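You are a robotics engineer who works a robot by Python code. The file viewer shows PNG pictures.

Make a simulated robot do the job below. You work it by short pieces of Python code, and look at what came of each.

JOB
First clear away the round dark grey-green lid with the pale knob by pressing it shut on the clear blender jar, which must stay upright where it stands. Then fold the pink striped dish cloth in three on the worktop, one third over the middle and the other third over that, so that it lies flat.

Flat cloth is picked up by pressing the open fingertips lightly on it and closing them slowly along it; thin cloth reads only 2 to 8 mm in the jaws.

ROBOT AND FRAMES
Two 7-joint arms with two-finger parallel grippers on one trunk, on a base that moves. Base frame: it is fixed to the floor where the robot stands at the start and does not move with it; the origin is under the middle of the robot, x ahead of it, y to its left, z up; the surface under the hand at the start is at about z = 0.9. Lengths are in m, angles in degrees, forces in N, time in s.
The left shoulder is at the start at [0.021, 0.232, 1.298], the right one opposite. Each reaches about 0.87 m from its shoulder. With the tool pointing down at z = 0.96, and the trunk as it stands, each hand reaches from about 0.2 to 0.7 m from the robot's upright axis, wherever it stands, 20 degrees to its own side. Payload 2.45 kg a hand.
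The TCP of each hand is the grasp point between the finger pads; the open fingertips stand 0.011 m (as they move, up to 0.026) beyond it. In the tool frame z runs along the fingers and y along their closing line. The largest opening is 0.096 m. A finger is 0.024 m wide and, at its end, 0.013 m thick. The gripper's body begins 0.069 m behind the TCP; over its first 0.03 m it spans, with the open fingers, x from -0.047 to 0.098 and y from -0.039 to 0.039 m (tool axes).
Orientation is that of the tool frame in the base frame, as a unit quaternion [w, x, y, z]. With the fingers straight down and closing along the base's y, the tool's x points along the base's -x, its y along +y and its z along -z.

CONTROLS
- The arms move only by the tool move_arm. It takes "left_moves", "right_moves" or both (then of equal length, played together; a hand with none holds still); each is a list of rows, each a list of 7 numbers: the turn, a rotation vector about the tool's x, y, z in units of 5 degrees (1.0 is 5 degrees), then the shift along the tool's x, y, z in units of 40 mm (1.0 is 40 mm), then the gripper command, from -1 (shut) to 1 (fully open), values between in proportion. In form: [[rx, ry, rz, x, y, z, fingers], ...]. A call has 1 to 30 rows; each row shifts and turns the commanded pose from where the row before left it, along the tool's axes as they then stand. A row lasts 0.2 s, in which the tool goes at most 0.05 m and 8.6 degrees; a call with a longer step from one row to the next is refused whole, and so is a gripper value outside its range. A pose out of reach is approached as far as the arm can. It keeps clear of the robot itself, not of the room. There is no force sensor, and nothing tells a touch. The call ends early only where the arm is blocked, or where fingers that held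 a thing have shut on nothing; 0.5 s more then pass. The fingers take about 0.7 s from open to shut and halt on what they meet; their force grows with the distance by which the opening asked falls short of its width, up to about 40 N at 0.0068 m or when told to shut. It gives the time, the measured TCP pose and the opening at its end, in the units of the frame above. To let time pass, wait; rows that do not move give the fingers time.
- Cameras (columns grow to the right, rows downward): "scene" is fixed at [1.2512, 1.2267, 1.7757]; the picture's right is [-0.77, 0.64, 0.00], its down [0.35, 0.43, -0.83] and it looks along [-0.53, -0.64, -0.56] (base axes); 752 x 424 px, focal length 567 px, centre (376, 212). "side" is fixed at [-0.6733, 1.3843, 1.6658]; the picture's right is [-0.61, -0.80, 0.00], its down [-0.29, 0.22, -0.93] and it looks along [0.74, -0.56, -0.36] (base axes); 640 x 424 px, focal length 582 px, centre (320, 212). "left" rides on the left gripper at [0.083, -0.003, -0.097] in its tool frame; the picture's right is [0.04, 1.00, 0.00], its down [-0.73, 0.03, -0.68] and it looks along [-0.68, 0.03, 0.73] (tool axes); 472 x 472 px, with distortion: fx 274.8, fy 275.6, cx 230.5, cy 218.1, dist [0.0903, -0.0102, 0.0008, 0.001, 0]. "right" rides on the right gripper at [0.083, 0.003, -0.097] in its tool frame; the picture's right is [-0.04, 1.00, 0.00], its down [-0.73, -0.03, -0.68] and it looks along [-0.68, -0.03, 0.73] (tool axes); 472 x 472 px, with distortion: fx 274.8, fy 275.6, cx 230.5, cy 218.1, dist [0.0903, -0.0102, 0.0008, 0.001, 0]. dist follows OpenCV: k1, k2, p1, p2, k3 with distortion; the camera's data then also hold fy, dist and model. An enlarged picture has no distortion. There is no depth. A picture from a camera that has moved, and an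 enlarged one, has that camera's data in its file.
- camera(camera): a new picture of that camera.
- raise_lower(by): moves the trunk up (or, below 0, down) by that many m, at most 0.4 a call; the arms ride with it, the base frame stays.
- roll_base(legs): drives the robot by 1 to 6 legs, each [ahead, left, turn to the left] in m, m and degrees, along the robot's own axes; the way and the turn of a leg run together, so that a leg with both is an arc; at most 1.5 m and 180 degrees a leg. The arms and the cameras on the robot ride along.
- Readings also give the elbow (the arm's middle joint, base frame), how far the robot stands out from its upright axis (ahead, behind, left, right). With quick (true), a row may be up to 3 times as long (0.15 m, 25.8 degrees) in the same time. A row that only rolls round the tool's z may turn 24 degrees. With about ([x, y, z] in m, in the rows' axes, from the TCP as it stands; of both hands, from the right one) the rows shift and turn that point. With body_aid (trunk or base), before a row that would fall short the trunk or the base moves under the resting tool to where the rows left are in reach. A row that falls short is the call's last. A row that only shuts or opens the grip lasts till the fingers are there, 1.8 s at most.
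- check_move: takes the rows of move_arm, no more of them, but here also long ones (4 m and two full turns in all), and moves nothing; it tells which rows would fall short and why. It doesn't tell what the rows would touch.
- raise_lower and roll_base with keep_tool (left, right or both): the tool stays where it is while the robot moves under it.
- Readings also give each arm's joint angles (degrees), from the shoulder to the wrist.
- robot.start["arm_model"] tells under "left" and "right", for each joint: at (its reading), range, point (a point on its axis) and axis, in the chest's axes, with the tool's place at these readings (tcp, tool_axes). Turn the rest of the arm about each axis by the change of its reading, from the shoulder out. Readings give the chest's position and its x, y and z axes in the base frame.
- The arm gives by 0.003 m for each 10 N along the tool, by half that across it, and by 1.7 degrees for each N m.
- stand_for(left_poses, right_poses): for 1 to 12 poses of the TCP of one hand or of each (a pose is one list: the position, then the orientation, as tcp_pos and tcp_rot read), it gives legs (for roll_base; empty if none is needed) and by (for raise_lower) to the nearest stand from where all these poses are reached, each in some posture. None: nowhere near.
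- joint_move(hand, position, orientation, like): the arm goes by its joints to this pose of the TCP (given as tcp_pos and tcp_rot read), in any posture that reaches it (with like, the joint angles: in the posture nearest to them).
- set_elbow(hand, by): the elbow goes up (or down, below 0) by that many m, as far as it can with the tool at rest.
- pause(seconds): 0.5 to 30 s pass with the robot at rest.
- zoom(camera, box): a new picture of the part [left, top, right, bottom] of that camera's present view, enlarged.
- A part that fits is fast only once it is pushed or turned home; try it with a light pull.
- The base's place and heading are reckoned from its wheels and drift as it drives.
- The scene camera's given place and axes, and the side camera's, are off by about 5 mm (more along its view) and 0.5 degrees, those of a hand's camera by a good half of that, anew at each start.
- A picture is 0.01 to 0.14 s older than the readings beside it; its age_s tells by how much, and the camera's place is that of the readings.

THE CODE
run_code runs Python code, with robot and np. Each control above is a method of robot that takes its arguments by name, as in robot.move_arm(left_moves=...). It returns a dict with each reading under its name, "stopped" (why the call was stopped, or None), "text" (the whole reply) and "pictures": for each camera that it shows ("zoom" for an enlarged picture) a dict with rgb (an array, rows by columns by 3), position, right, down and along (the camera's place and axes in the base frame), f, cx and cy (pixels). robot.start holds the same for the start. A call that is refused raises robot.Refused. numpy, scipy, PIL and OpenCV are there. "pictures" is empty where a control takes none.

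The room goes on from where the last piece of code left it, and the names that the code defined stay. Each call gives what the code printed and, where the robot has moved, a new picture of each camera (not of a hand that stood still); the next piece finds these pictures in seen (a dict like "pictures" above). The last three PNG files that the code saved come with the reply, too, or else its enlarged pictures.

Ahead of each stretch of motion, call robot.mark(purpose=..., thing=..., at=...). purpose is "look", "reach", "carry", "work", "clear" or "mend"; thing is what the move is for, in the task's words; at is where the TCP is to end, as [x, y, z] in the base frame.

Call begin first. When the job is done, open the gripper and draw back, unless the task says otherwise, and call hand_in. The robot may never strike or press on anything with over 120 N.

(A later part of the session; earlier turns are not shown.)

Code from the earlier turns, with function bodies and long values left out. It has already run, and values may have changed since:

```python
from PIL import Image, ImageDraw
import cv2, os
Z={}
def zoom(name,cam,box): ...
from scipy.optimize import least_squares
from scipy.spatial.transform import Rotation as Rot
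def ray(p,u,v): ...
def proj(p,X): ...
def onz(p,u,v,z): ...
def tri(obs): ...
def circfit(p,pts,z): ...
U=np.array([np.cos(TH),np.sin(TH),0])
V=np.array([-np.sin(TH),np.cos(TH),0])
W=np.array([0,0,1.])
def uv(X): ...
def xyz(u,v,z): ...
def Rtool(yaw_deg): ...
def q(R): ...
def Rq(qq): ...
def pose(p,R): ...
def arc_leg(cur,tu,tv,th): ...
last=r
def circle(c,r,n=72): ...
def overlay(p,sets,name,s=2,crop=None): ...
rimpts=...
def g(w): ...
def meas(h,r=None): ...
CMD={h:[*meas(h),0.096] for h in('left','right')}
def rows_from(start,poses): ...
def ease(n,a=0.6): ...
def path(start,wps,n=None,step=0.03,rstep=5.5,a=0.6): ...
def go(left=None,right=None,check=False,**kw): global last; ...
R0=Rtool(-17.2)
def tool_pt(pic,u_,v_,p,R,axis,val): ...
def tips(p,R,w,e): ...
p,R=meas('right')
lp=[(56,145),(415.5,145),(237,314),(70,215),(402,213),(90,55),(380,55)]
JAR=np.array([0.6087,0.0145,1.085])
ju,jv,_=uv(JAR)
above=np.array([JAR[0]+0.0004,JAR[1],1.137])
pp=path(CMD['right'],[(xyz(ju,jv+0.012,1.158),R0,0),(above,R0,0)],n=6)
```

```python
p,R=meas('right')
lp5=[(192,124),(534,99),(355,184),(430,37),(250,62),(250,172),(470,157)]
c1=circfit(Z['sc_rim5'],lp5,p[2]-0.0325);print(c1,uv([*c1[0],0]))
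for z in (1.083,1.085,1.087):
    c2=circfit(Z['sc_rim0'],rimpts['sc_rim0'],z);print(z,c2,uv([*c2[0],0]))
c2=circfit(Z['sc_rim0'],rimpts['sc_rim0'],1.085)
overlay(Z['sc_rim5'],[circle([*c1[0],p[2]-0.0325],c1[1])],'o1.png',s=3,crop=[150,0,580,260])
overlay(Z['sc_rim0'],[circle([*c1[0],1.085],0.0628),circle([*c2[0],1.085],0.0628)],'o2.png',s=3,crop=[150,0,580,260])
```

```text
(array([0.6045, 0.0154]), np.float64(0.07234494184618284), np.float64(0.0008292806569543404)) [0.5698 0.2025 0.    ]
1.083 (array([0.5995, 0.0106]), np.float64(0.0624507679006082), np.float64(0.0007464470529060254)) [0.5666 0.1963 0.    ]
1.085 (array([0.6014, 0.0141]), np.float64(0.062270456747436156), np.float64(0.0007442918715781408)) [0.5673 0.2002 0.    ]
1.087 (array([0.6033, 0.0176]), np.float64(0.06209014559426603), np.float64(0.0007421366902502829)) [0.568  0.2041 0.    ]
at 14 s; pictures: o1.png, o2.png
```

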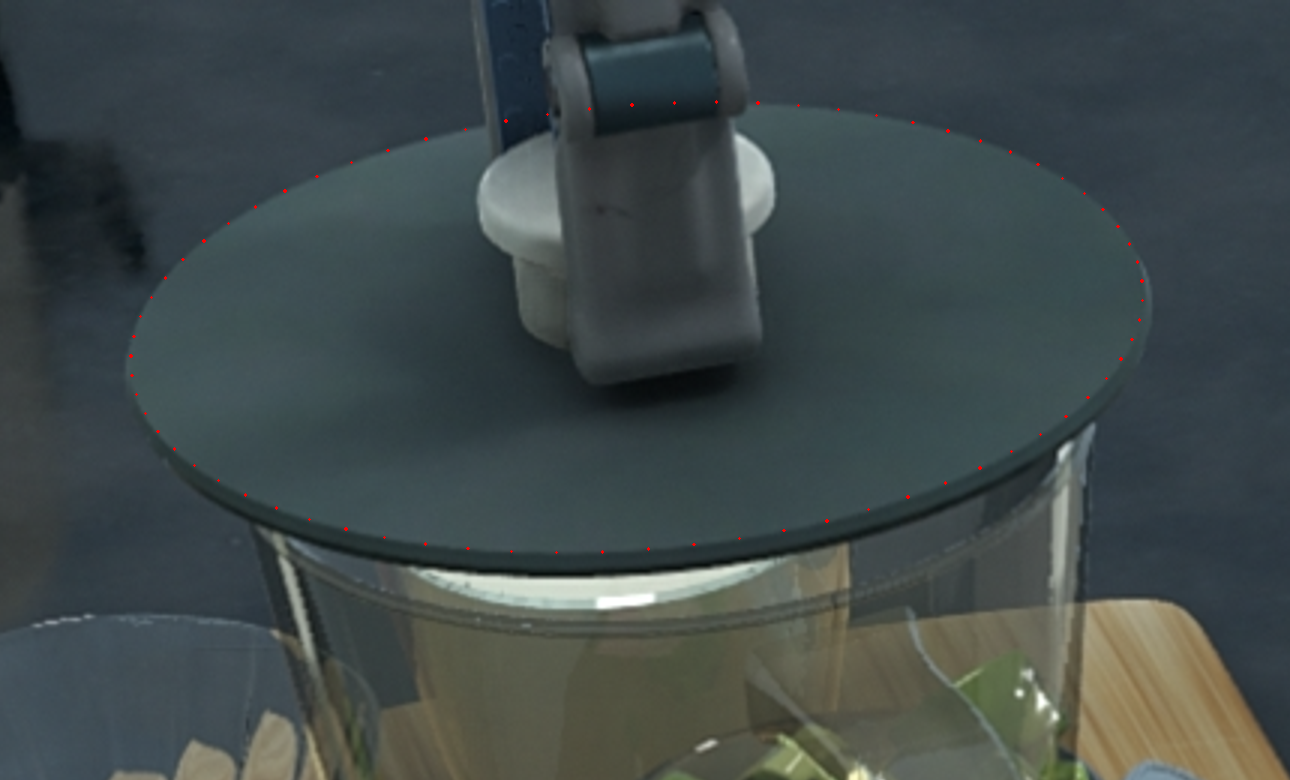

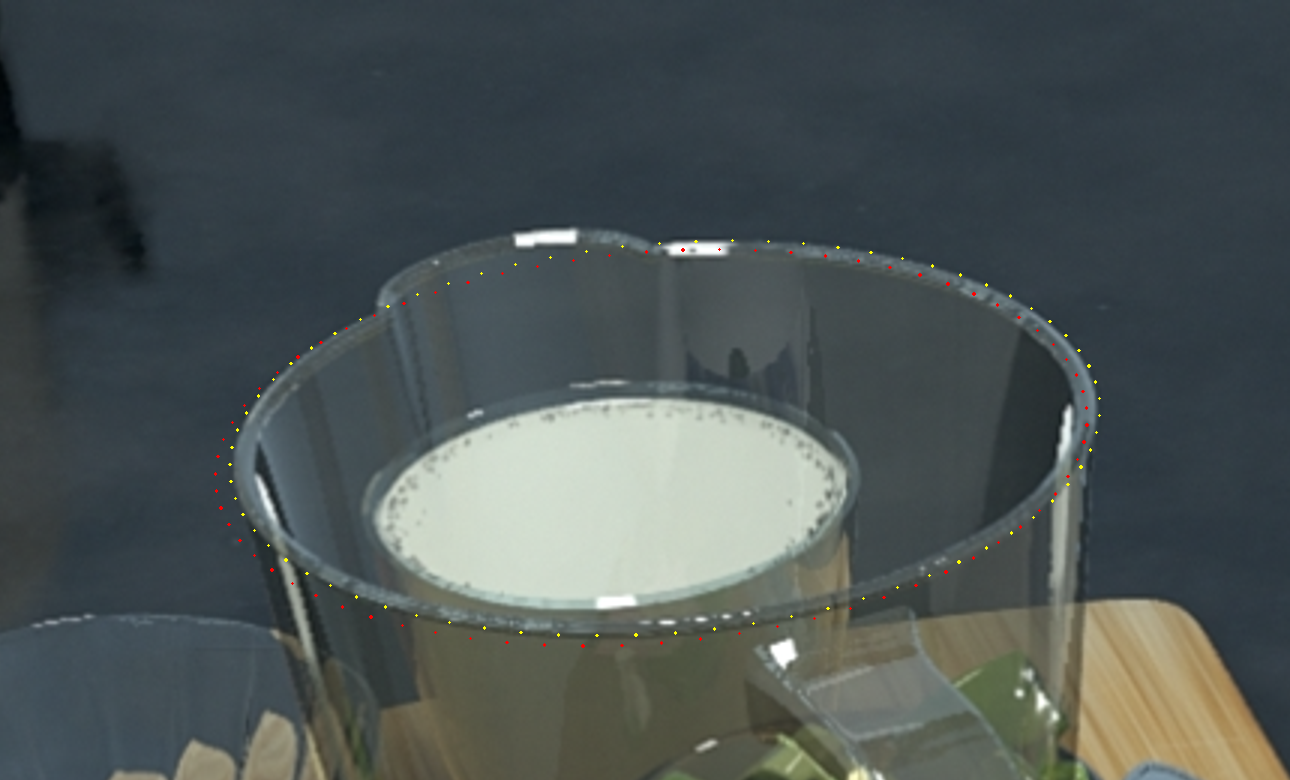

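```python
CMD['right'][0]=np.array([0.6091,0.0143,1.1377])
c=CMD['right'][0]-0.0018*U-0.0003*V
at=lambda z:np.array([c[0],c[1],z])
pp=[(at(z),R0,0) for z in (1.134,1.129,1.124,1.119)]
robot.mark(purpose='carry',thing='round dark grey-green lid with the pale knob',at=at(1.119).tolist())
r=go(right=pp)
zoom('r_jar6','right',[40,0,420,380])
zoom('sc_rim6','scene',[232,122,316,192])
```

```text
right pos [0.6078 0.0147 1.1271] uv [0.5732 0.2028 1.1271] err [0.0005 0.0001 0.0081] rot err [-0.05 -0.34 -0.05] w 0.0419 q [111.4, 33.1, -117.4, 83.2, -70.4, 77.0, -136.3]
t 15.3 stopped None chest [0.1403, 0.3719, 1.296] base [0.1362, 0.3771, -17.2]
r_jar6 {'position': [0.5292, 0.0416, 1.2227], 'right': [0.334, 0.9425, 0.0029], 'down': [0.6873, -0.2456, 0.6836], 'along': [0.645, -0.2263, -0.7299], 'f': 354.5, 'cx': 236.9, 'cy': 268.7, 'age_s': 0.033}
sc_rim6 {'position': [1.2512, 1.2267, 1.7757], 'right': [-0.7705, 0.6375, 0.0], 'down': [0.3545, 0.4284, -0.8311], 'along': [-0.5298, -0.6404, -0.5561], 'f': 3434.3, 'cx': 993.8, 'cy': 545.1, 'age_s': 0.067}
at 15 s; pictures: scene, right, side, 048_zoom.png, 049_zoom.png
```

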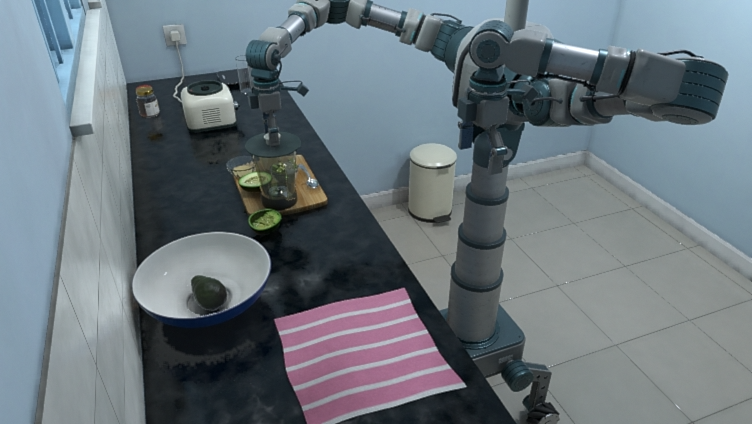

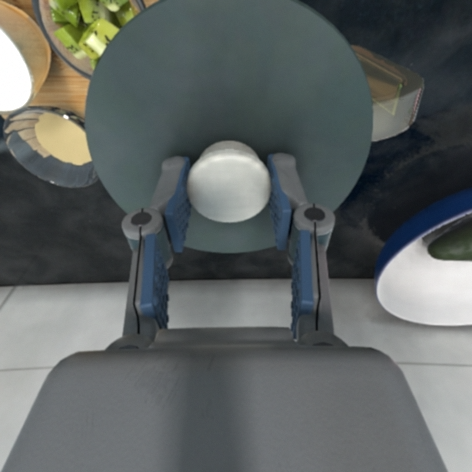

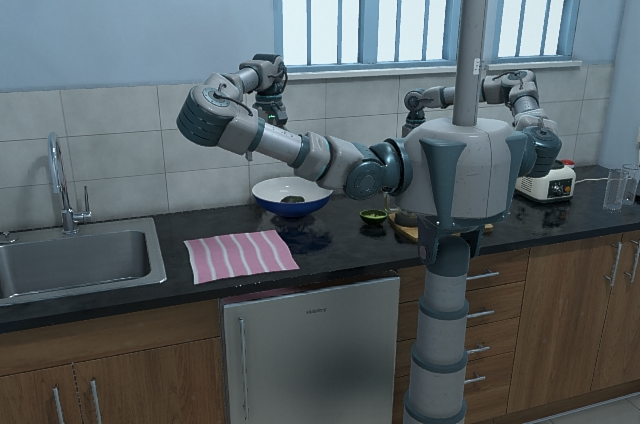

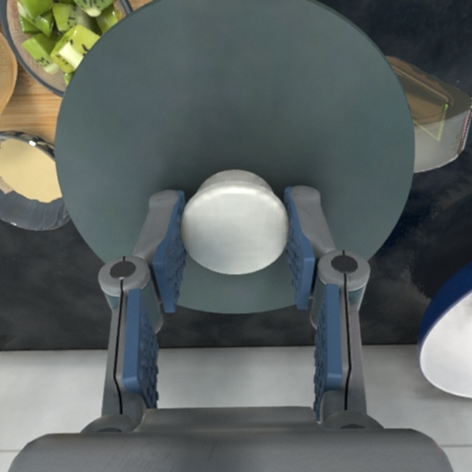

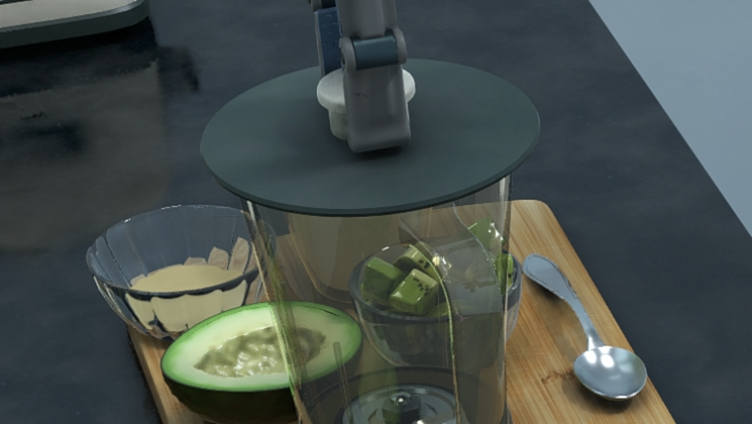

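```python
pp=[(at(z),R0,0) for z in (1.115,1.111,1.108,1.108)]
robot.mark(purpose='work',thing='round dark grey-green lid on the clear blender jar',at=at(1.123).tolist())
r=go(right=pp)
zoom('r_jar7','right',[40,0,420,380])
zoom('sc_rim7','scene',[232,122,316,192])
```

```text
right pos [0.6088 0.0157 1.1251] uv [0.5738 0.2041 1.1251] err [0.0015 0.0011 0.0171] rot err [-0.1  -0.68  0.06] w 0.0419 q [111.0, 32.9, -117.3, 82.8, -70.7, 76.7, -136.4]
t 16.2 stopped None chest [0.1363, 0.3735, 1.2978] base [0.1361, 0.3771, -17.3]
r_jar7 {'position': [0.5286, 0.0421, 1.2214], 'right': [0.3357, 0.942, 0.0037], 'down': [0.6832, -0.2462, 0.6875], 'along': [0.6485, -0.2282, -0.7262], 'f': 354.5, 'cx': 236.9, 'cy': 268.7, 'age_s': 0.021}
sc_rim7 {'position': [1.2512, 1.2267, 1.7757], 'right': [-0.7705, 0.6375, 0.0], 'down': [0.3545, 0.4284, -0.8311], 'along': [-0.5298, -0.6404, -0.5561], 'f': 3434.3, 'cx': 993.8, 'cy': 545.1, 'age_s': 0.088}
at 17 s; pictures: scene, side, 052_zoom.png, 053_zoom.png
```

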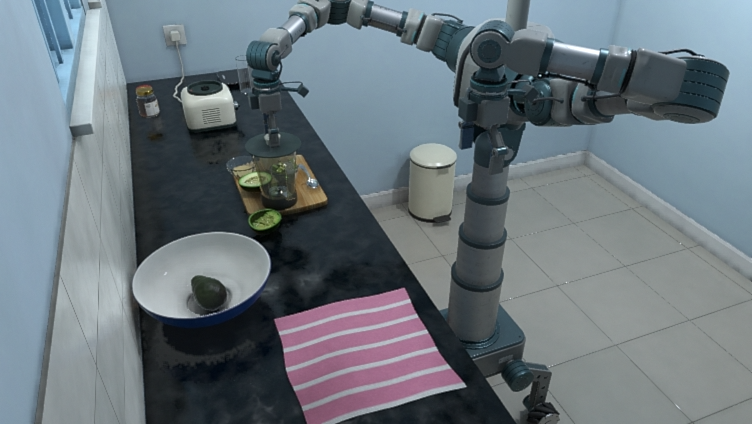

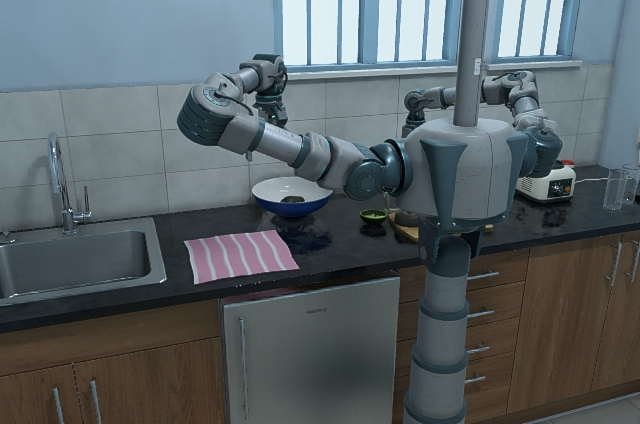

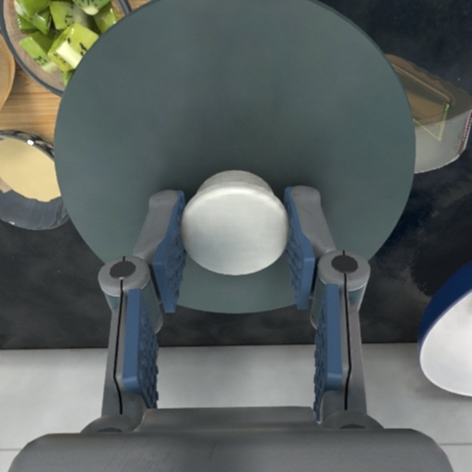

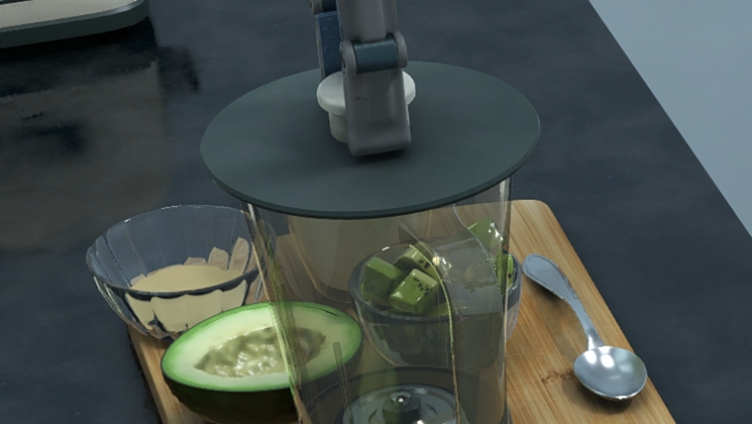

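```python
zoom('sc_base7','scene',[232,150,316,220])
pp=[(at(z),R0,0) for z in (1.116,1.124,1.129,1.1315)]
robot.mark(purpose='work',thing='round dark grey-green lid on the clear blender jar',at=at(1.131).tolist())
r=go(right=pp)
zoom('r_jar8','right',[40,0,420,380])
zoom('sc_rim8','scene',[232,122,316,192])
zoom('sc_base8','scene',[232,150,316,220])
def shift(a,b,box):
    l,t,r_,b_=box
    A=cv2.cvtColor(Z[a]['rgb'],cv2.COLOR_RGB2GRAY).astype(np.float32);B=cv2.cvtColor(Z[b]['rgb'],cv2.COLOR_RGB2GRAY).astype(np.float32)
    m=20;t0=max(t-m,0);l0=max(l-m,0)
    res=cv2.matchTemplate(B[t0:b_+m,l0:r_+m],A[t:b_,l:r_],cv2.TM_CCOEFF_NORMED);_,mx,_,loc=cv2.minMaxLoc(res)
    return loc[0]+l0-l,loc[1]+t0-t,round(mx,2)
print('lid',shift('sc_rim7','sc_rim8',[470,60,550,170]),'jar nut',shift('sc_base7','sc_base8',[350,210,460,270]),'jar foot',shift('sc_base7','sc_base8',[320,320,500,370]))
print('handle in hand cam',shift('r_jar7','r_jar8',[416,70,452,175]))
Image.fromarray(np.vstack([Z['sc_base7']['rgb'],Z['sc_base8']['rgb']])).save('o1.png')
Image.fromarray(np.hstack([Z['r_jar7']['rgb'],Z['r_jar8']['rgb']])).save('o2.png')
```

```text
sc_base7 {'position': [1.2512, 1.2267, 1.7757], 'right': [-0.7705, 0.6375, 0.0], 'down': [0.3545, 0.4284, -0.8311], 'along': [-0.5298, -0.6404, -0.5561], 'f': 3434.3, 'cx': 993.8, 'cy': 375.5, 'age_s': 0.078}
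right pos [0.6081 0.0151 1.132 ] uv [0.5733 0.2033 1.132 ] err [0.0008 0.0005 0.0005] rot err [-0.11  0.02 -0.05] w 0.0413 q [111.7, 33.1, -116.8, 83.4, -70.3, 78.1, -136.0]
t 17.9 stopped None chest [0.1417, 0.3717, 1.2957] base [0.1362, 0.3772, -17.2]
r_jar8 {'position': [0.5308, 0.0415, 1.2283], 'right': [0.3346, 0.9424, -0.0025], 'down': [0.6926, -0.2441, 0.6788], 'along': [0.639, -0.2288, -0.7343], 'f': 354.5, 'cx': 236.9, 'cy': 268.7, 'age_s': 0.036}
sc_rim8 {'position': [1.2512, 1.2267, 1.7757], 'right': [-0.7705, 0.6375, 0.0], 'down': [0.3545, 0.4284, -0.8311], 'along': [-0.5298, -0.6404, -0.5561], 'f': 3434.3, 'cx': 993.8, 'cy': 545.1, 'age_s': 0.069}
sc_base8 {'position': [1.2512, 1.2267, 1.7757], 'right': [-0.7705, 0.6375, 0.0], 'down': [0.3545, 0.4284, -0.8311], 'along': [-0.5298, -0.6404, -0.5561], 'f': 3434.3, 'cx': 993.8, 'cy': 375.5, 'age_s': 0.069}
lid (0, -13, 0.93) jar nut (-1, -13, 0.97) jar foot (-4, -1, 0.95)
handle in hand cam (0, 2, 0.99)
at 18 s; pictures: scene, right, side, o1.png, o2.png
```

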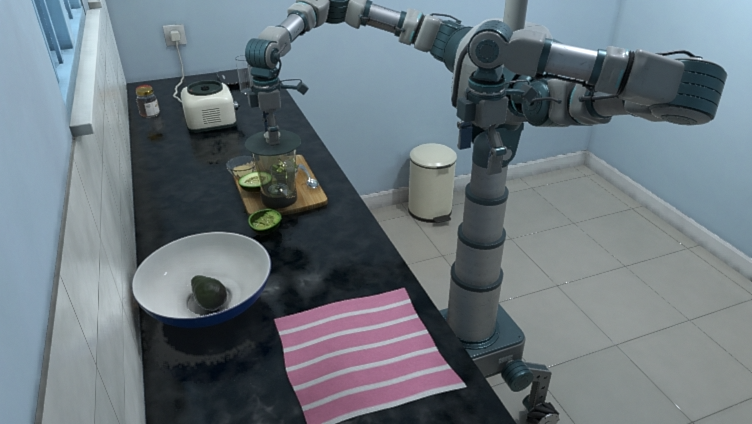

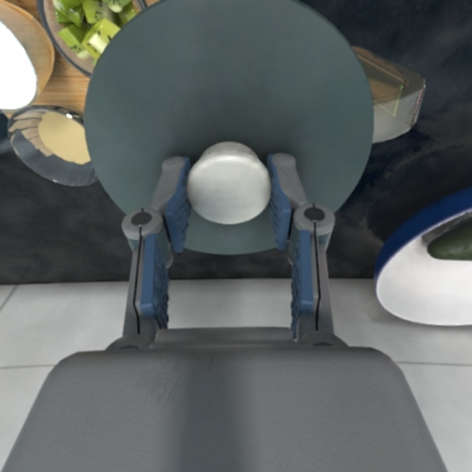

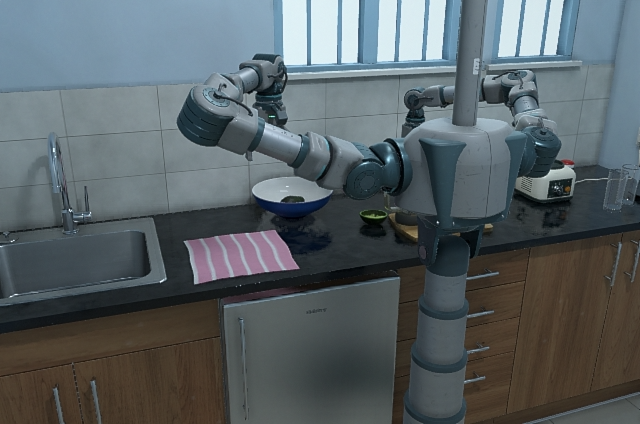

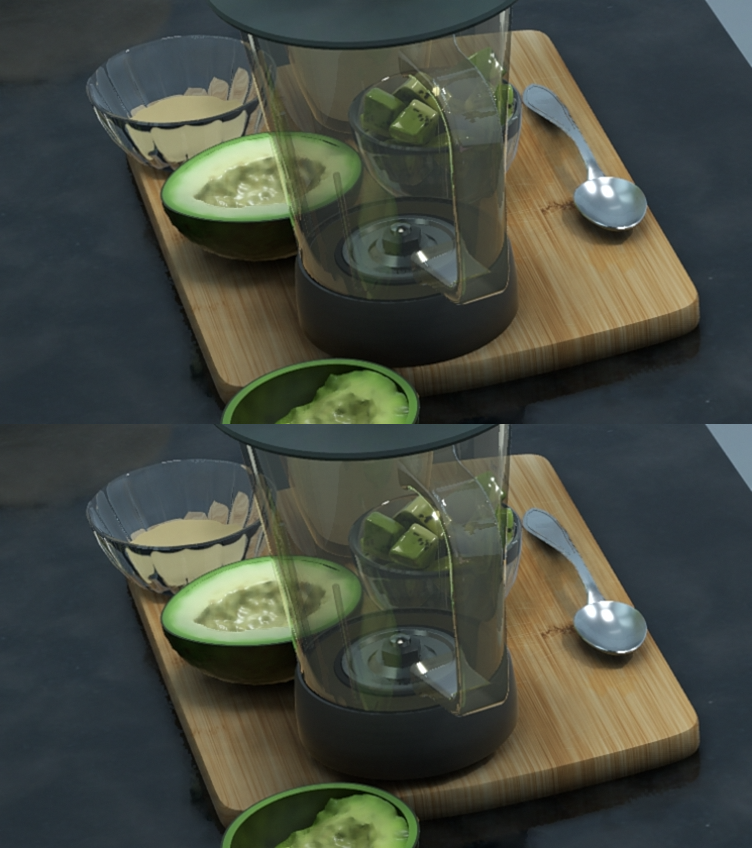

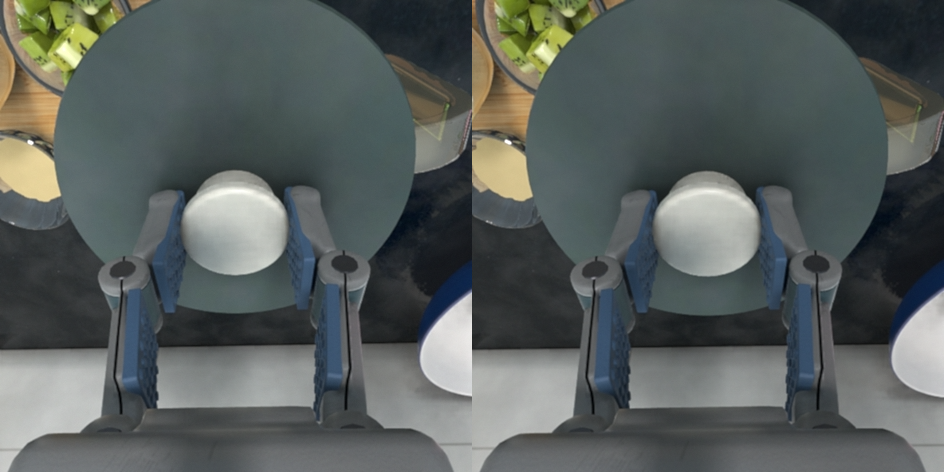

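```python
robot.mark(purpose='work',thing='round dark grey-green lid on the clear blender jar',at=at(1.124).tolist())
r=go(right=[(at(z),R0,0) for z in (1.127,1.1235)])
robot.mark(purpose='clear',thing='round dark grey-green lid on the clear blender jar',at=at(1.17).tolist())
r=go(right=[(at(1.1235),R0,0.06),(at(1.14),R0,0.06),(at(1.17),R0,0.06)])
zoom('sc_rim9','scene',[232,122,316,192])
zoom('sc_base9','scene',[232,150,316,220])
print('lid',shift('sc_rim7','sc_rim9',[470,60,550,170]),'jar nut',shift('sc_base7','sc_base9',[350,210,460,270]))
zoom('a','scene',[390,330,480,400])
zoom('b','side',[180,245,280,295])
Image.fromarray(Z['sc_rim9']['rgb']).save('o1.png');overlay(Z['a'],[],'o2.png');overlay(Z['b'],[],'o3.png')
```

```text
right pos [0.6075 0.0145 1.1247] uv [0.5729 0.2025 1.1247] err [ 0.0002 -0.0001  0.0012] rot err [ 0.13  0.1  -0.16] w 0.0413 q [111.1, 33.3, -116.9, 83.5, -70.7, 77.5, -135.9]
t 18.6 stopped None chest [0.1416, 0.3717, 1.2958] base [0.1362, 0.3771, -17.2]
right pos [0.6082 0.0128 1.1726] uv [0.5741 0.2011 1.1726] err [ 0.0009 -0.0018  0.0026] rot err [ 0.    0.   -0.05] w 0.0596 q [115.5, 32.9, -116.1, 81.9, -67.4, 81.9, -137.4]
t 20.1 stopped None chest [0.1413, 0.3719, 1.2959] base [0.1361, 0.3772, -17.2]
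sc_rim9 {'position': [1.2512, 1.2267, 1.7757], 'right': [-0.7705, 0.6375, 0.0], 'down': [0.3545, 0.4284, -0.8311], 'along': [-0.5298, -0.6404, -0.5561], 'f': 3434.3, 'cx': 993.8, 'cy': 545.1, 'age_s': 0.045}
sc_base9 {'position': [1.2512, 1.2267, 1.7757], 'right': [-0.7705, 0.6375, 0.0], 'down': [0.3545, 0.4284, -0.8311], 'along': [-0.5298, -0.6404, -0.5561], 'f': 3434.3, 'cx': 993.8, 'cy': 375.5, 'age_s': 0.045}
lid (2, -1, 0.96) jar nut (2, -1, 0.99)
a {'position': [1.2512, 1.2267, 1.7757], 'right': [-0.7705, 0.6375, 0.0], 'down': [0.3545, 0.4284, -0.8311], 'along': [-0.5298, -0.6404, -0.5561], 'f': 3434.3, 'cx': 18.6, 'cy': -714.7, 'age_s': 0.045}
b {'position': [-0.6733, 1.3843, 1.6658], 'right': [-0.606, -0.7955, 0.0], 'down': [-0.2882, 0.2196, -0.9321], 'along': [0.7414, -0.5648, -0.3623], 'f': 3727.8, 'cx': 896.0, 'cy': -159.2, 'age_s': 0.056}
at 20 s; pictures: scene, right, side, o1.png, o2.png, o3.png
```

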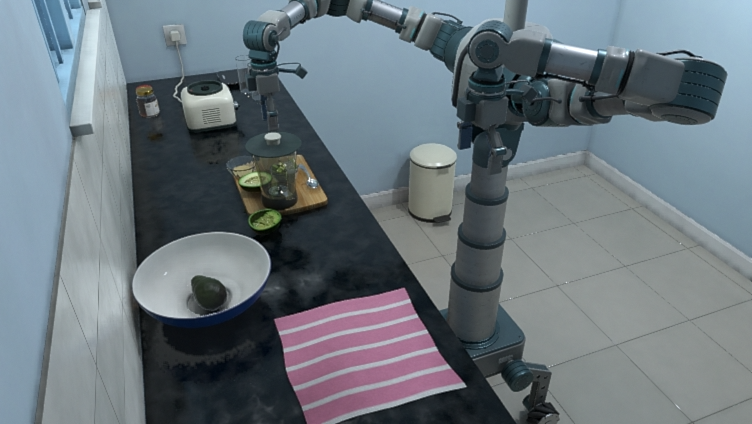

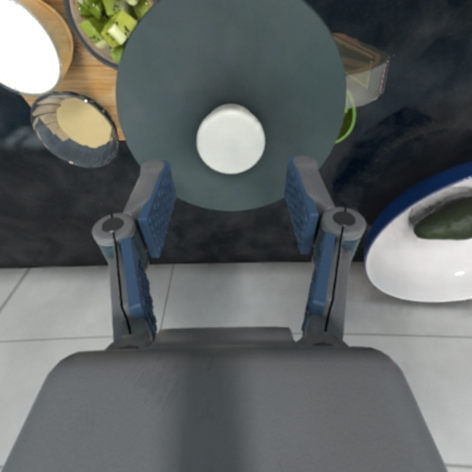

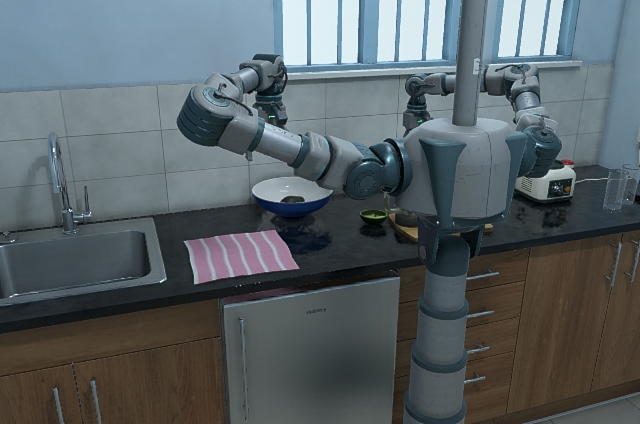

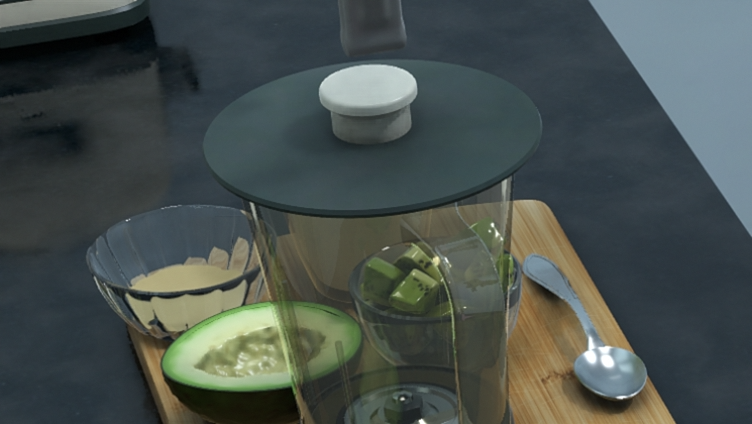

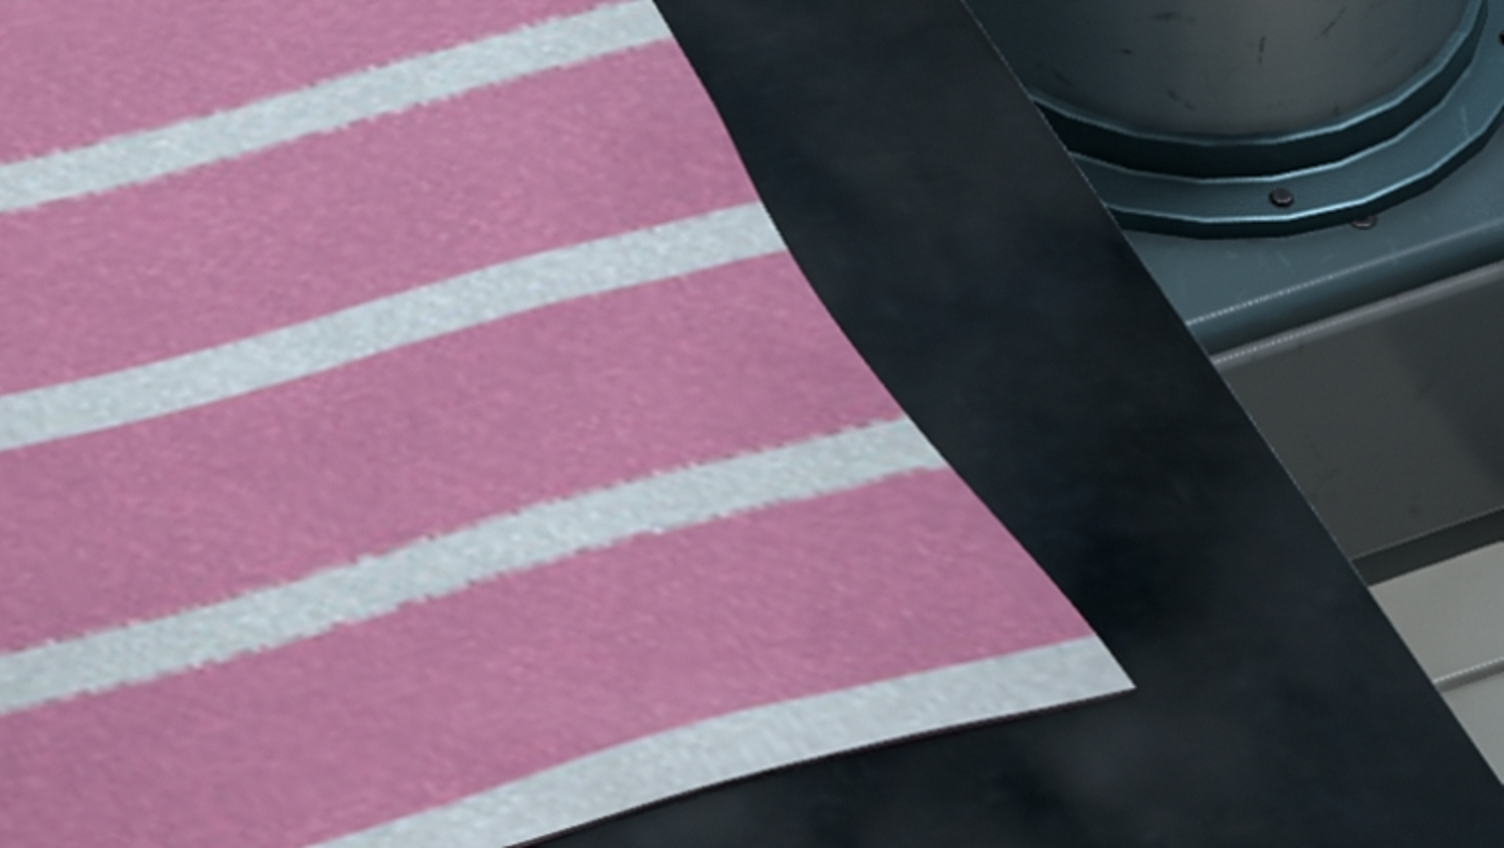

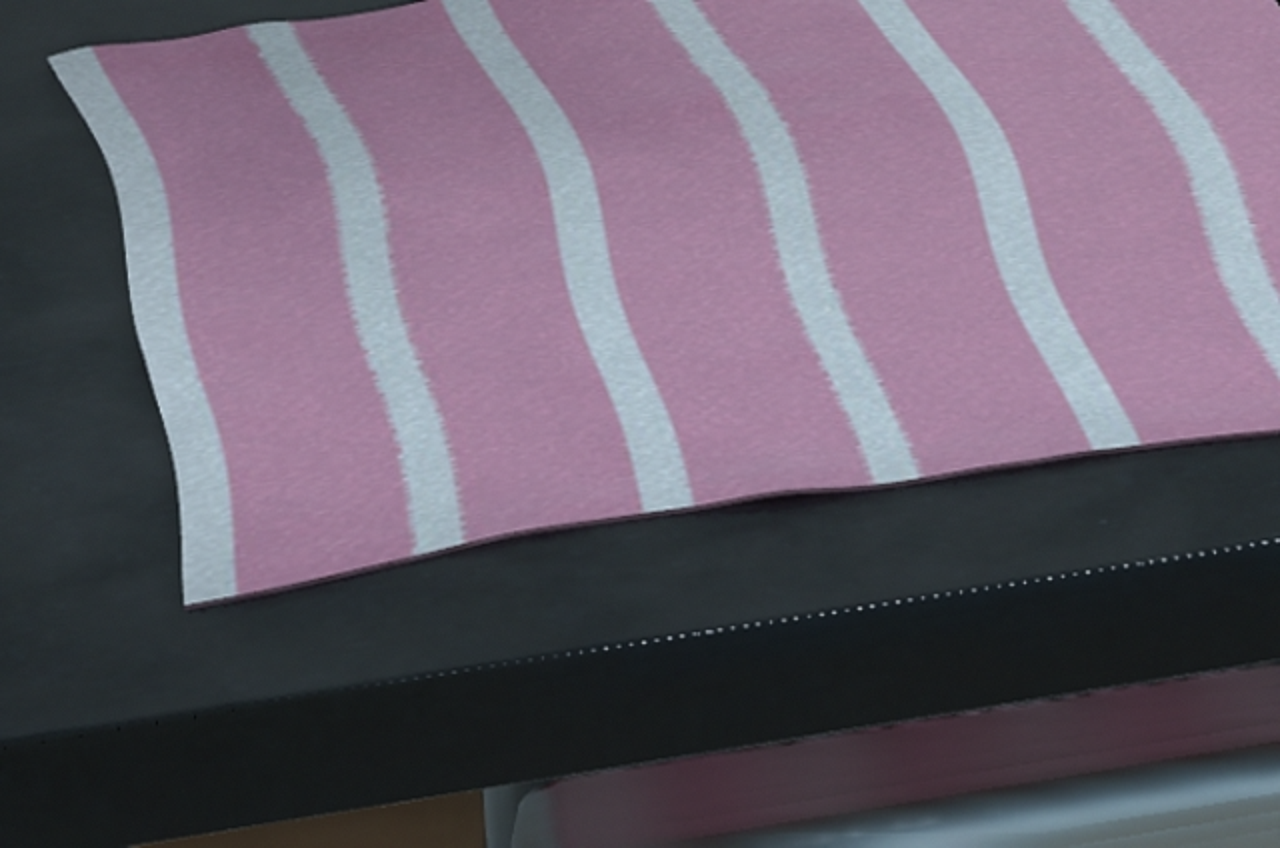

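```python
def zoom(name,cam,box):
    r=robot.zoom(camera=cam, box=[int(b) for b in box]); Z[name]=r['pictures']['zoom']; return Z[name]
def topview(p,z,u0=0.33,u1=0.75,v0=0.58,v1=1.02,s=2000,name=None,grid=0.05,marks=()):
    us=np.arange(u1,u0,-1/s);vs=np.arange(v1,v0,-1/s)
    VV,UU=np.meshgrid(vs,us);X=UU[...,None]*U+VV[...,None]*V+z*W
    m=proj(p,X.reshape(-1,3)).reshape(*UU.shape,2).astype(np.float32)-0.5
    dep=((X-p['position'])@p['along'])/np.linalg.norm(X-p['position'],axis=-1)
    m[dep<0.55]=-10
    arr=cv2.remap(p['rgb'],m[...,0],m[...,1],cv2.INTER_CUBIC)
    im=Image.fromarray(arr);d=ImageDraw.Draw(im)
    if grid:
        for a in np.arange(np.ceil(u0/grid)*grid,u1,grid): d.line([0,(u1-a)*s,im.width,(u1-a)*s],fill=(255,255,0),width=1);d.text((2,(u1-a)*s),'%.2f'%a,fill='yellow')
        for a in np.arange(np.ceil(v0/grid)*grid,v1,grid): d.line([(v1-a)*s,0,(v1-a)*s,im.height],fill=(255,255,0),width=1);d.text(((v1-a)*s+2,2),'%.2f'%a,fill='yellow')
    for a,b in marks: d.ellipse([(v1-b)*s-3,(u1-a)*s-3,(v1-b)*s+3,(u1-a)*s+3],fill='cyan')
    if name: im.save(name)
    return im
zoom('sc_bowl','scene',[120,220,290,340]);zoom('si_bowl','side',[240,165,345,235])
topview(Z['l_cloth1'],0.897,name='o1.png')
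Image.fromarray(Z['sc_bowl']['rgb']).save('o2.png');Image.fromarray(Z['si_bowl']['rgb']).save('o3.png')
```

```text
at 20 s; pictures: o1.png, o2.png, o3.png
```

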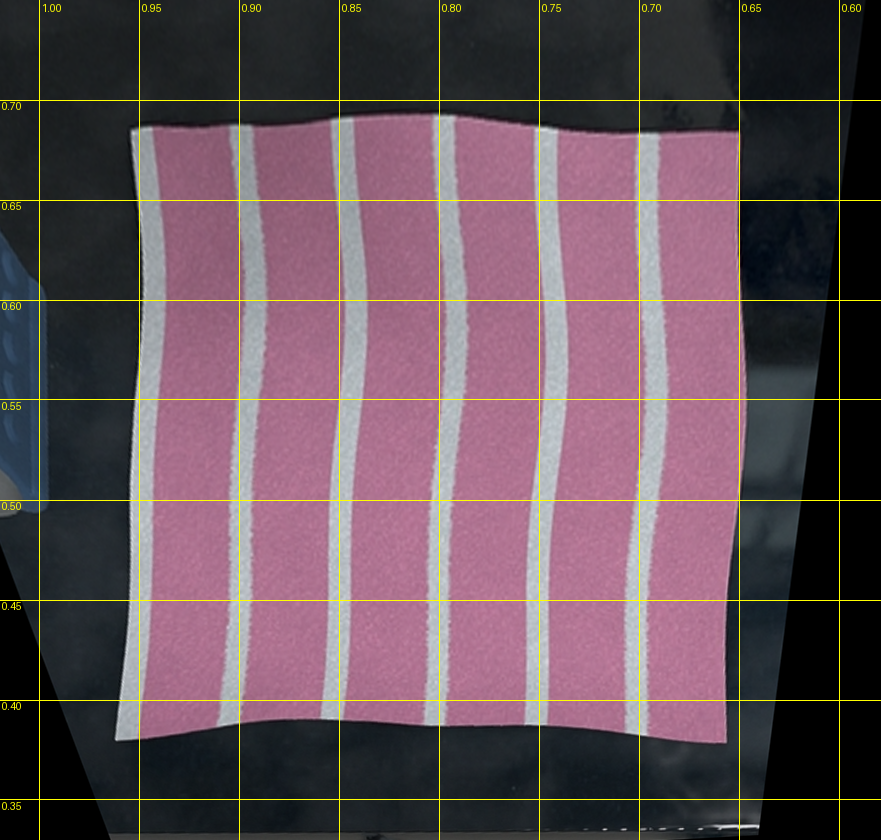

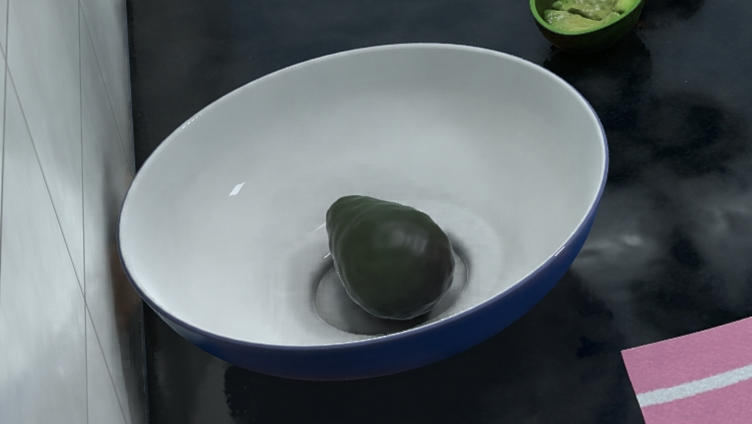

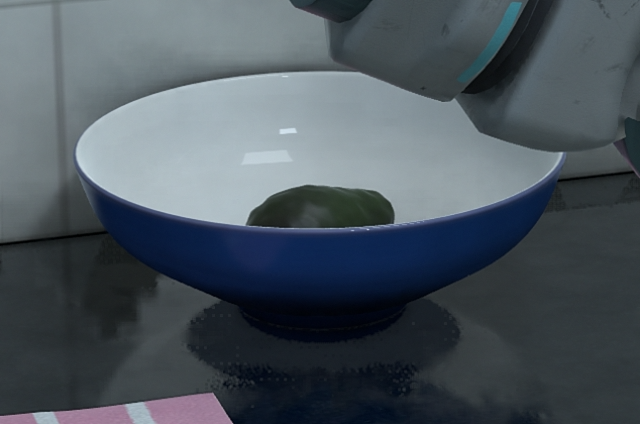

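```python
bp={'sc_bowl':[(117,237),(609,155),(420,42),(305,349),(200,112),(560,255),(180,322),(550,72),(450,320)],'si_bowl':[(74,157),(566,157),(320,231),(300,71),(150,97),(150,213),(480,211)]}
for z in(0.97,0.98,0.99):
    for k,v in bp.items():
        c_,rr,s=circfit(Z[k],v,z);print(z,k,uv([*c_,z]),rr,s)
AM=robot.start['arm_model']
def fk(h,qd):
    m=AM[h];T=np.eye(4);pts=[]
    for i in range(7):
        a=np.array(m['axis'][i]);a=a/np.linalg.norm(a);p0=np.array(m['point'][i])
        pts.append((T@np.r_[p0,1])[:3])
        Rm=Rot.from_rotvec(a*np.radians(qd[i]-m['at'][i])).as_matrix();Ti=np.eye(4);Ti[:3,:3]=Rm;Ti[:3,3]=p0-Rm@p0;T=T@Ti
    return (T@np.r_[m['tcp'],1])[:3],Rot.from_matrix(T[:3,:3]@np.array(m['tool_axes']).T),np.array(pts)
def chest(r=None):
    r=r or last;return np.array(r['chest position']),Rot.from_matrix(np.array(r['chest axes']).T)
cp,cR=chest()
for h in('left','right'):
    p_,R_,pts=fk(h,last[h+'_joint angles']);print(h,cp+cR.apply(p_),last[h+'_tcp_pos'],q(cR*R_))
    qq=list(last[h+'_joint angles'])
    for e in (2,10,20,30,40,50):
        qq[3]=e;_,_,pts=fk(h,qq);print(e,round(np.linalg.norm(pts[5]-pts[1]),4),end='; ')
    print()
def ik(h,p,R,q0,cp,cR):
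    pl=cR.inv().apply(p-cp);Rl=cR.inv()*R;rg=np.array(AM[h]['range']);q0=np.clip(q0,rg[:,0]+.1,rg[:,1]-.1)
    def f(x):
        a,b,_=fk(h,x);return np.r_[(a-pl)*1000,(b*Rl.inv()).as_rotvec(degrees=True)*3,(x-q0)*0.01]
    s=least_squares(f,q0,bounds=(rg[:,0],rg[:,1]));return s.x,np.linalg.norm(s.fun[:6])
print(last['text'])
```

```text
0.97 sc_bowl [0.8086 0.5131 0.97  ] 0.14761727831613872 0.000772835807235664
0.97 si_bowl [0.8718 0.5361 0.97  ] 0.14903055215338035 0.0010950976685150696
0.98 sc_bowl [0.8086 0.526  0.98  ] 0.1457851164901977 0.0007632437033851776
0.98 si_bowl [0.8439 0.5443 0.98  ] 0.14688869311122 0.0010793589840006244
0.99 sc_bowl [0.8085 0.539  0.99  ] 0.143952954664256 0.0007536515995346787
0.99 si_bowl [0.816  0.5525 0.99  ] 0.14474683406906255 0.0010636202994862205
left [0.5035 0.6301 1.2819] [0.5084, 0.6304, 1.2797] [np.float64(3.326142558324308e-05), np.float64(0.1498978089908911), np.float64(0.9887014229058853), np.float64(-0.00037695793621510466)]
2 0.661; 10 0.6628; 20 0.6606; 30 0.6533; 40 0.6411; 50 0.624; 
right [0.6034 0.0131 1.1748] [0.6082, 0.0128, 1.1726] [np.float64(0.001159923532584266), np.float64(0.1501760804107313), np.float64(0.9886576726684645), np.float64(0.0013437721694814476)]
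2 0.661; 10 0.6628; 20 0.6606; 30 0.6533; 40 0.6411; 50 0.624; 
t: 20.1
left_tcp_pos: [0.5084, 0.6304, 1.2797]
left_tcp_rot: [-0.001, 0.15, 0.989, -0.001]
left_gripper_width: 0.096
left_joint angles: [11.4, 112.4, 15.8, 128.8, -55.5, 95.8, -138.4]
left_elbow: [0.3205, 0.8845, 1.4392]
right_tcp_pos: [0.6082, 0.0128, 1.1726]
right_tcp_rot: [0.0, 0.15, 0.989, 0.0]
right_gripper_width: 0.0596
right_joint angles: [115.5, 32.9, -116.1, 81.9, -67.4, 81.9, -137.4]
right_elbow: [0.3042, -0.0954, 1.4146]
right joints allow a turn about the tool's z of: [320.0, -30.0]
trunk travel left (down, up): [-0.464, 0.102]
robot x, y, heading: [0.1361, 0.3772, -17.2]
stands out: [0.61, 0.308, 0.629, 0.475]
chest position: [0.1413, 0.3719, 1.2959]
chest axes: [[0.955, -0.2965, -0.0084], [0.2965, 0.955, -0.0011], [0.0083, -0.0015, 1.0]]
at 20 s; pictures: none, as the robot has not moved
```

```python
bu,bv,_=uv([*last['robot x, y, heading'][:2],0]);print(bu,bv)
RL=Rtool(-18.1+90);RR=Rtool(-18.1-90)
print('left cam dir',uv(RL.apply([1,0,0])),'right cam dir',uv(RR.apply([1,0,0])))
for sp in (0.27,0.255,0.24,0.225):
    pl=path(CMD['left'],[(xyz(0.41,bv+sp/2,1.05),RL,0.05),(xyz(0.655,bv+sp/2,1.05),RL,0.05)],n=28,a=0)
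    pr=path(CMD['right'],[(xyz(0.41,bv-sp/2,1.05),RR,0.05),(xyz(0.655,bv-sp/2,1.05),RR,0.05)],n=28,a=0)
    print(sp);go(left=pl,right=pr,check=True)
zoom('a','scene',[235,30,335,140])
p,R=meas('right')
overlay(Z['a'],[p+R.apply([[x,0,z] for x in(-0.06,-0.047,0,0.083,0.10,0.11,0.12) for z in(-0.069,-0.097,-0.12,-0.207)])],'o1.png')
```

```text
0.012178041817829322 0.4008175960427426
left cam dir [ 0. -1.  0.] right cam dir [-0.  1.  0.]
0.27
left hand would fall short: row 20, 21, 22, 23, 24, 25, 26, 27, 28 (row 20: joint 1, 2 at its end (1 is at the shoulder); short by 0.015 m and 0.0 degrees; another posture of the arm reaches the last pose; with body_aid the robot looks for a place from which the rows are in reach)
0.255
left hand would fall short: row 19, 20, 21, 22, 23, 24, 25, 26, 27, 28 (row 19: joint 1, 2 at its end (1 is at the shoulder); short by 0.009 m and 2.0 degrees; another posture of the arm reaches the last pose; with body_aid the robot looks for a place from which the rows are in reach)
0.24
left hand would fall short: row 18, 19, 20, 21, 22, 23, 24, 25, 26, 27, 28 (row 18: joint 1, 2 at its end (1 is at the shoulder); short by 0.005 m and 2.0 degrees; another posture of the arm reaches the last pose; with body_aid the robot looks for a place from which the rows are in reach)
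0.225
left hand would fall short: row 18, 19, 20, 21, 22, 23, 24, 25, 26, 27, 28 (row 18: joint 1, 2 at its end (1 is at the shoulder); short by 0.012 m and 4.0 degrees; another posture of the arm reaches the last pose; with body_aid the robot looks for a place from which the rows are in reach)
at 20 s; pictures: scene, side, o1.png
```

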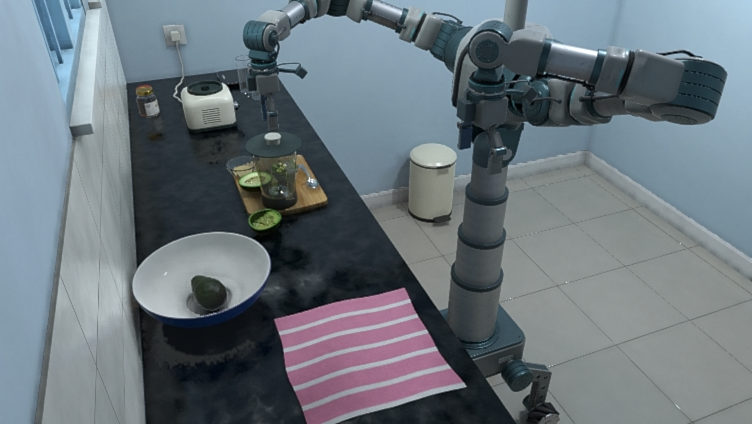

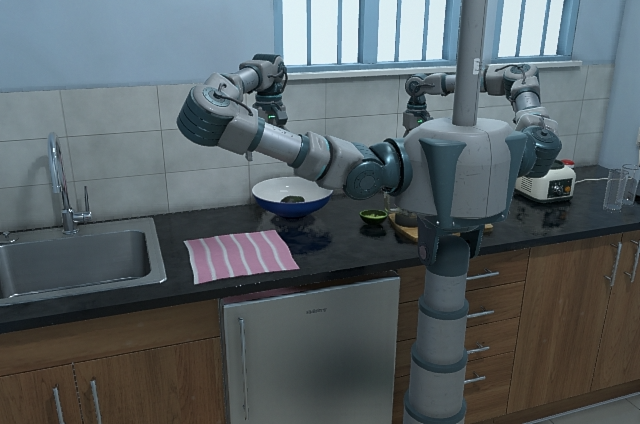

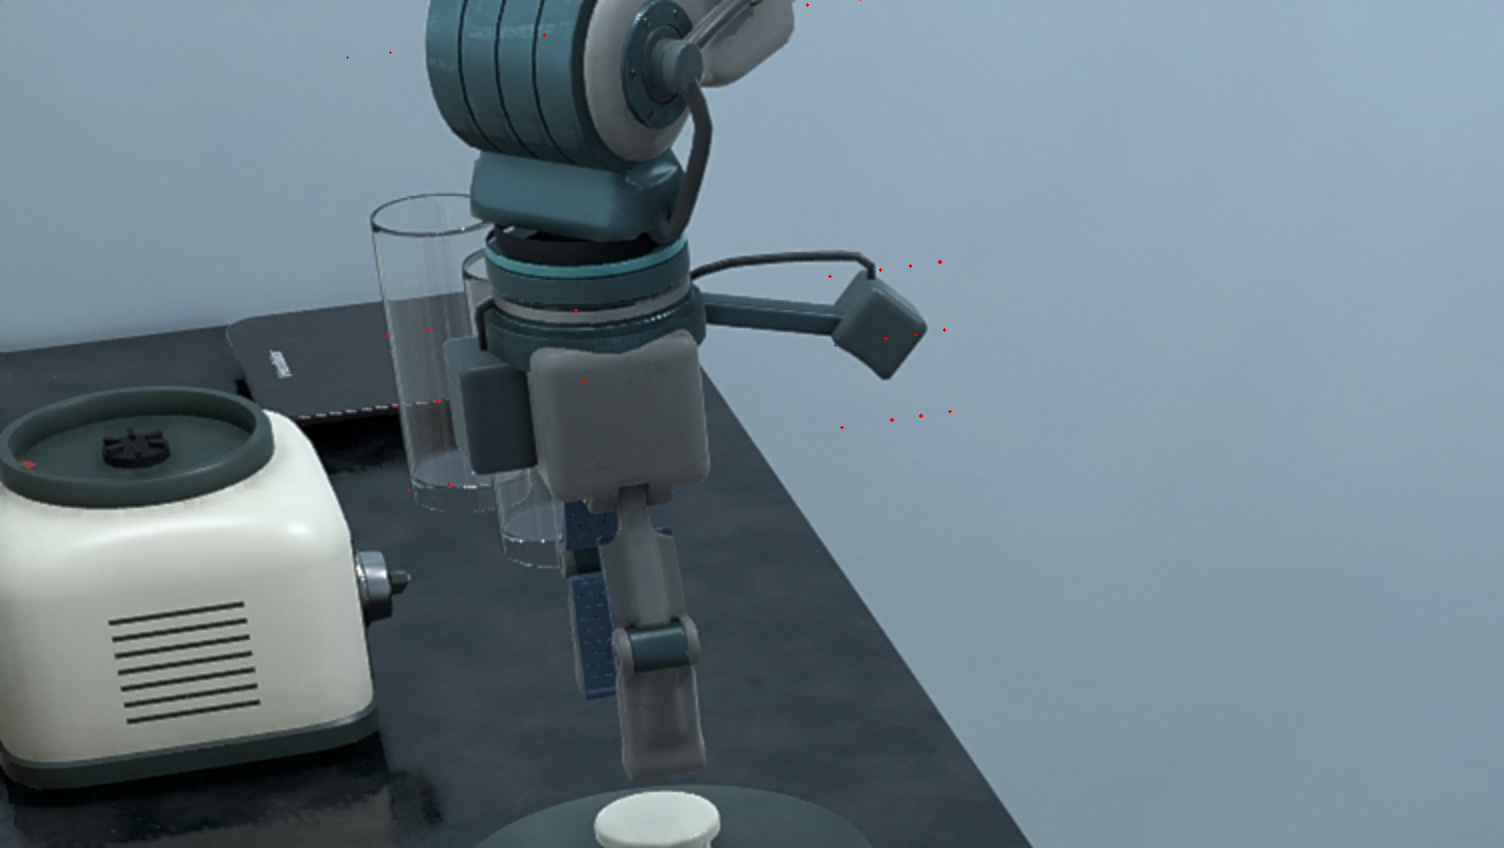

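```python
leg=arc_leg(last['robot x, y, heading'],0.02,0.812,-18.1);print(leg)
robot.mark(purpose='reach',thing='pink striped dish cloth',at=xyz(0.58,0.60,1.05).tolist())
r=robot.roll_base(legs=[leg]);last=r;print(r['stopped'],r['robot x, y, heading'],uv(r['right_tcp_pos']),uv(r['left_tcp_pos']))
if r['stopped'] is None:
    r=robot.raise_lower(by=-0.11);last=r;print(r['text'])
```

```text
[0.011051216397834589, 0.41111251580728514, -0.9000000000000021]
None [0.2712, 0.7674, -18.1] [0.5763 0.6098 1.173 ] [0.3009 1.1704 1.2789]
t: 25.2
left_tcp_pos: [0.6482, 1.0175, 1.1699]
left_tcp_rot: [-0.001, 0.16, 0.987, 0.0]
left_gripper_width: 0.096
left_joint angles: [11.2, 106.9, 22.0, 129.7, -56.6, 101.4, -134.8]
left_elbow: [0.486, 1.2809, 1.2972]
right_tcp_pos: [0.7362, 0.3979, 1.0648]
right_tcp_rot: [0.0, 0.16, 0.987, -0.001]
right_gripper_width: 0.0596
right_joint angles: [99.3, 36.7, -86.3, 83.9, -85.2, 98.2, -132.3]
right_elbow: [0.443, 0.2709, 1.2217]
trunk travel left (down, up): [-0.354, 0.212]
robot x, y, heading: [0.2715, 0.7621, -18.6]
stands out: [0.609, 0.309, 0.637, 0.483]
chest position: [0.2844, 0.7613, 1.1861]
chest axes: [[0.9483, -0.3147, -0.0419], [0.3149, 0.9491, -0.0011], [0.0401, -0.0122, 0.9991]]
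at 25 s; pictures: scene, right, left, side
```

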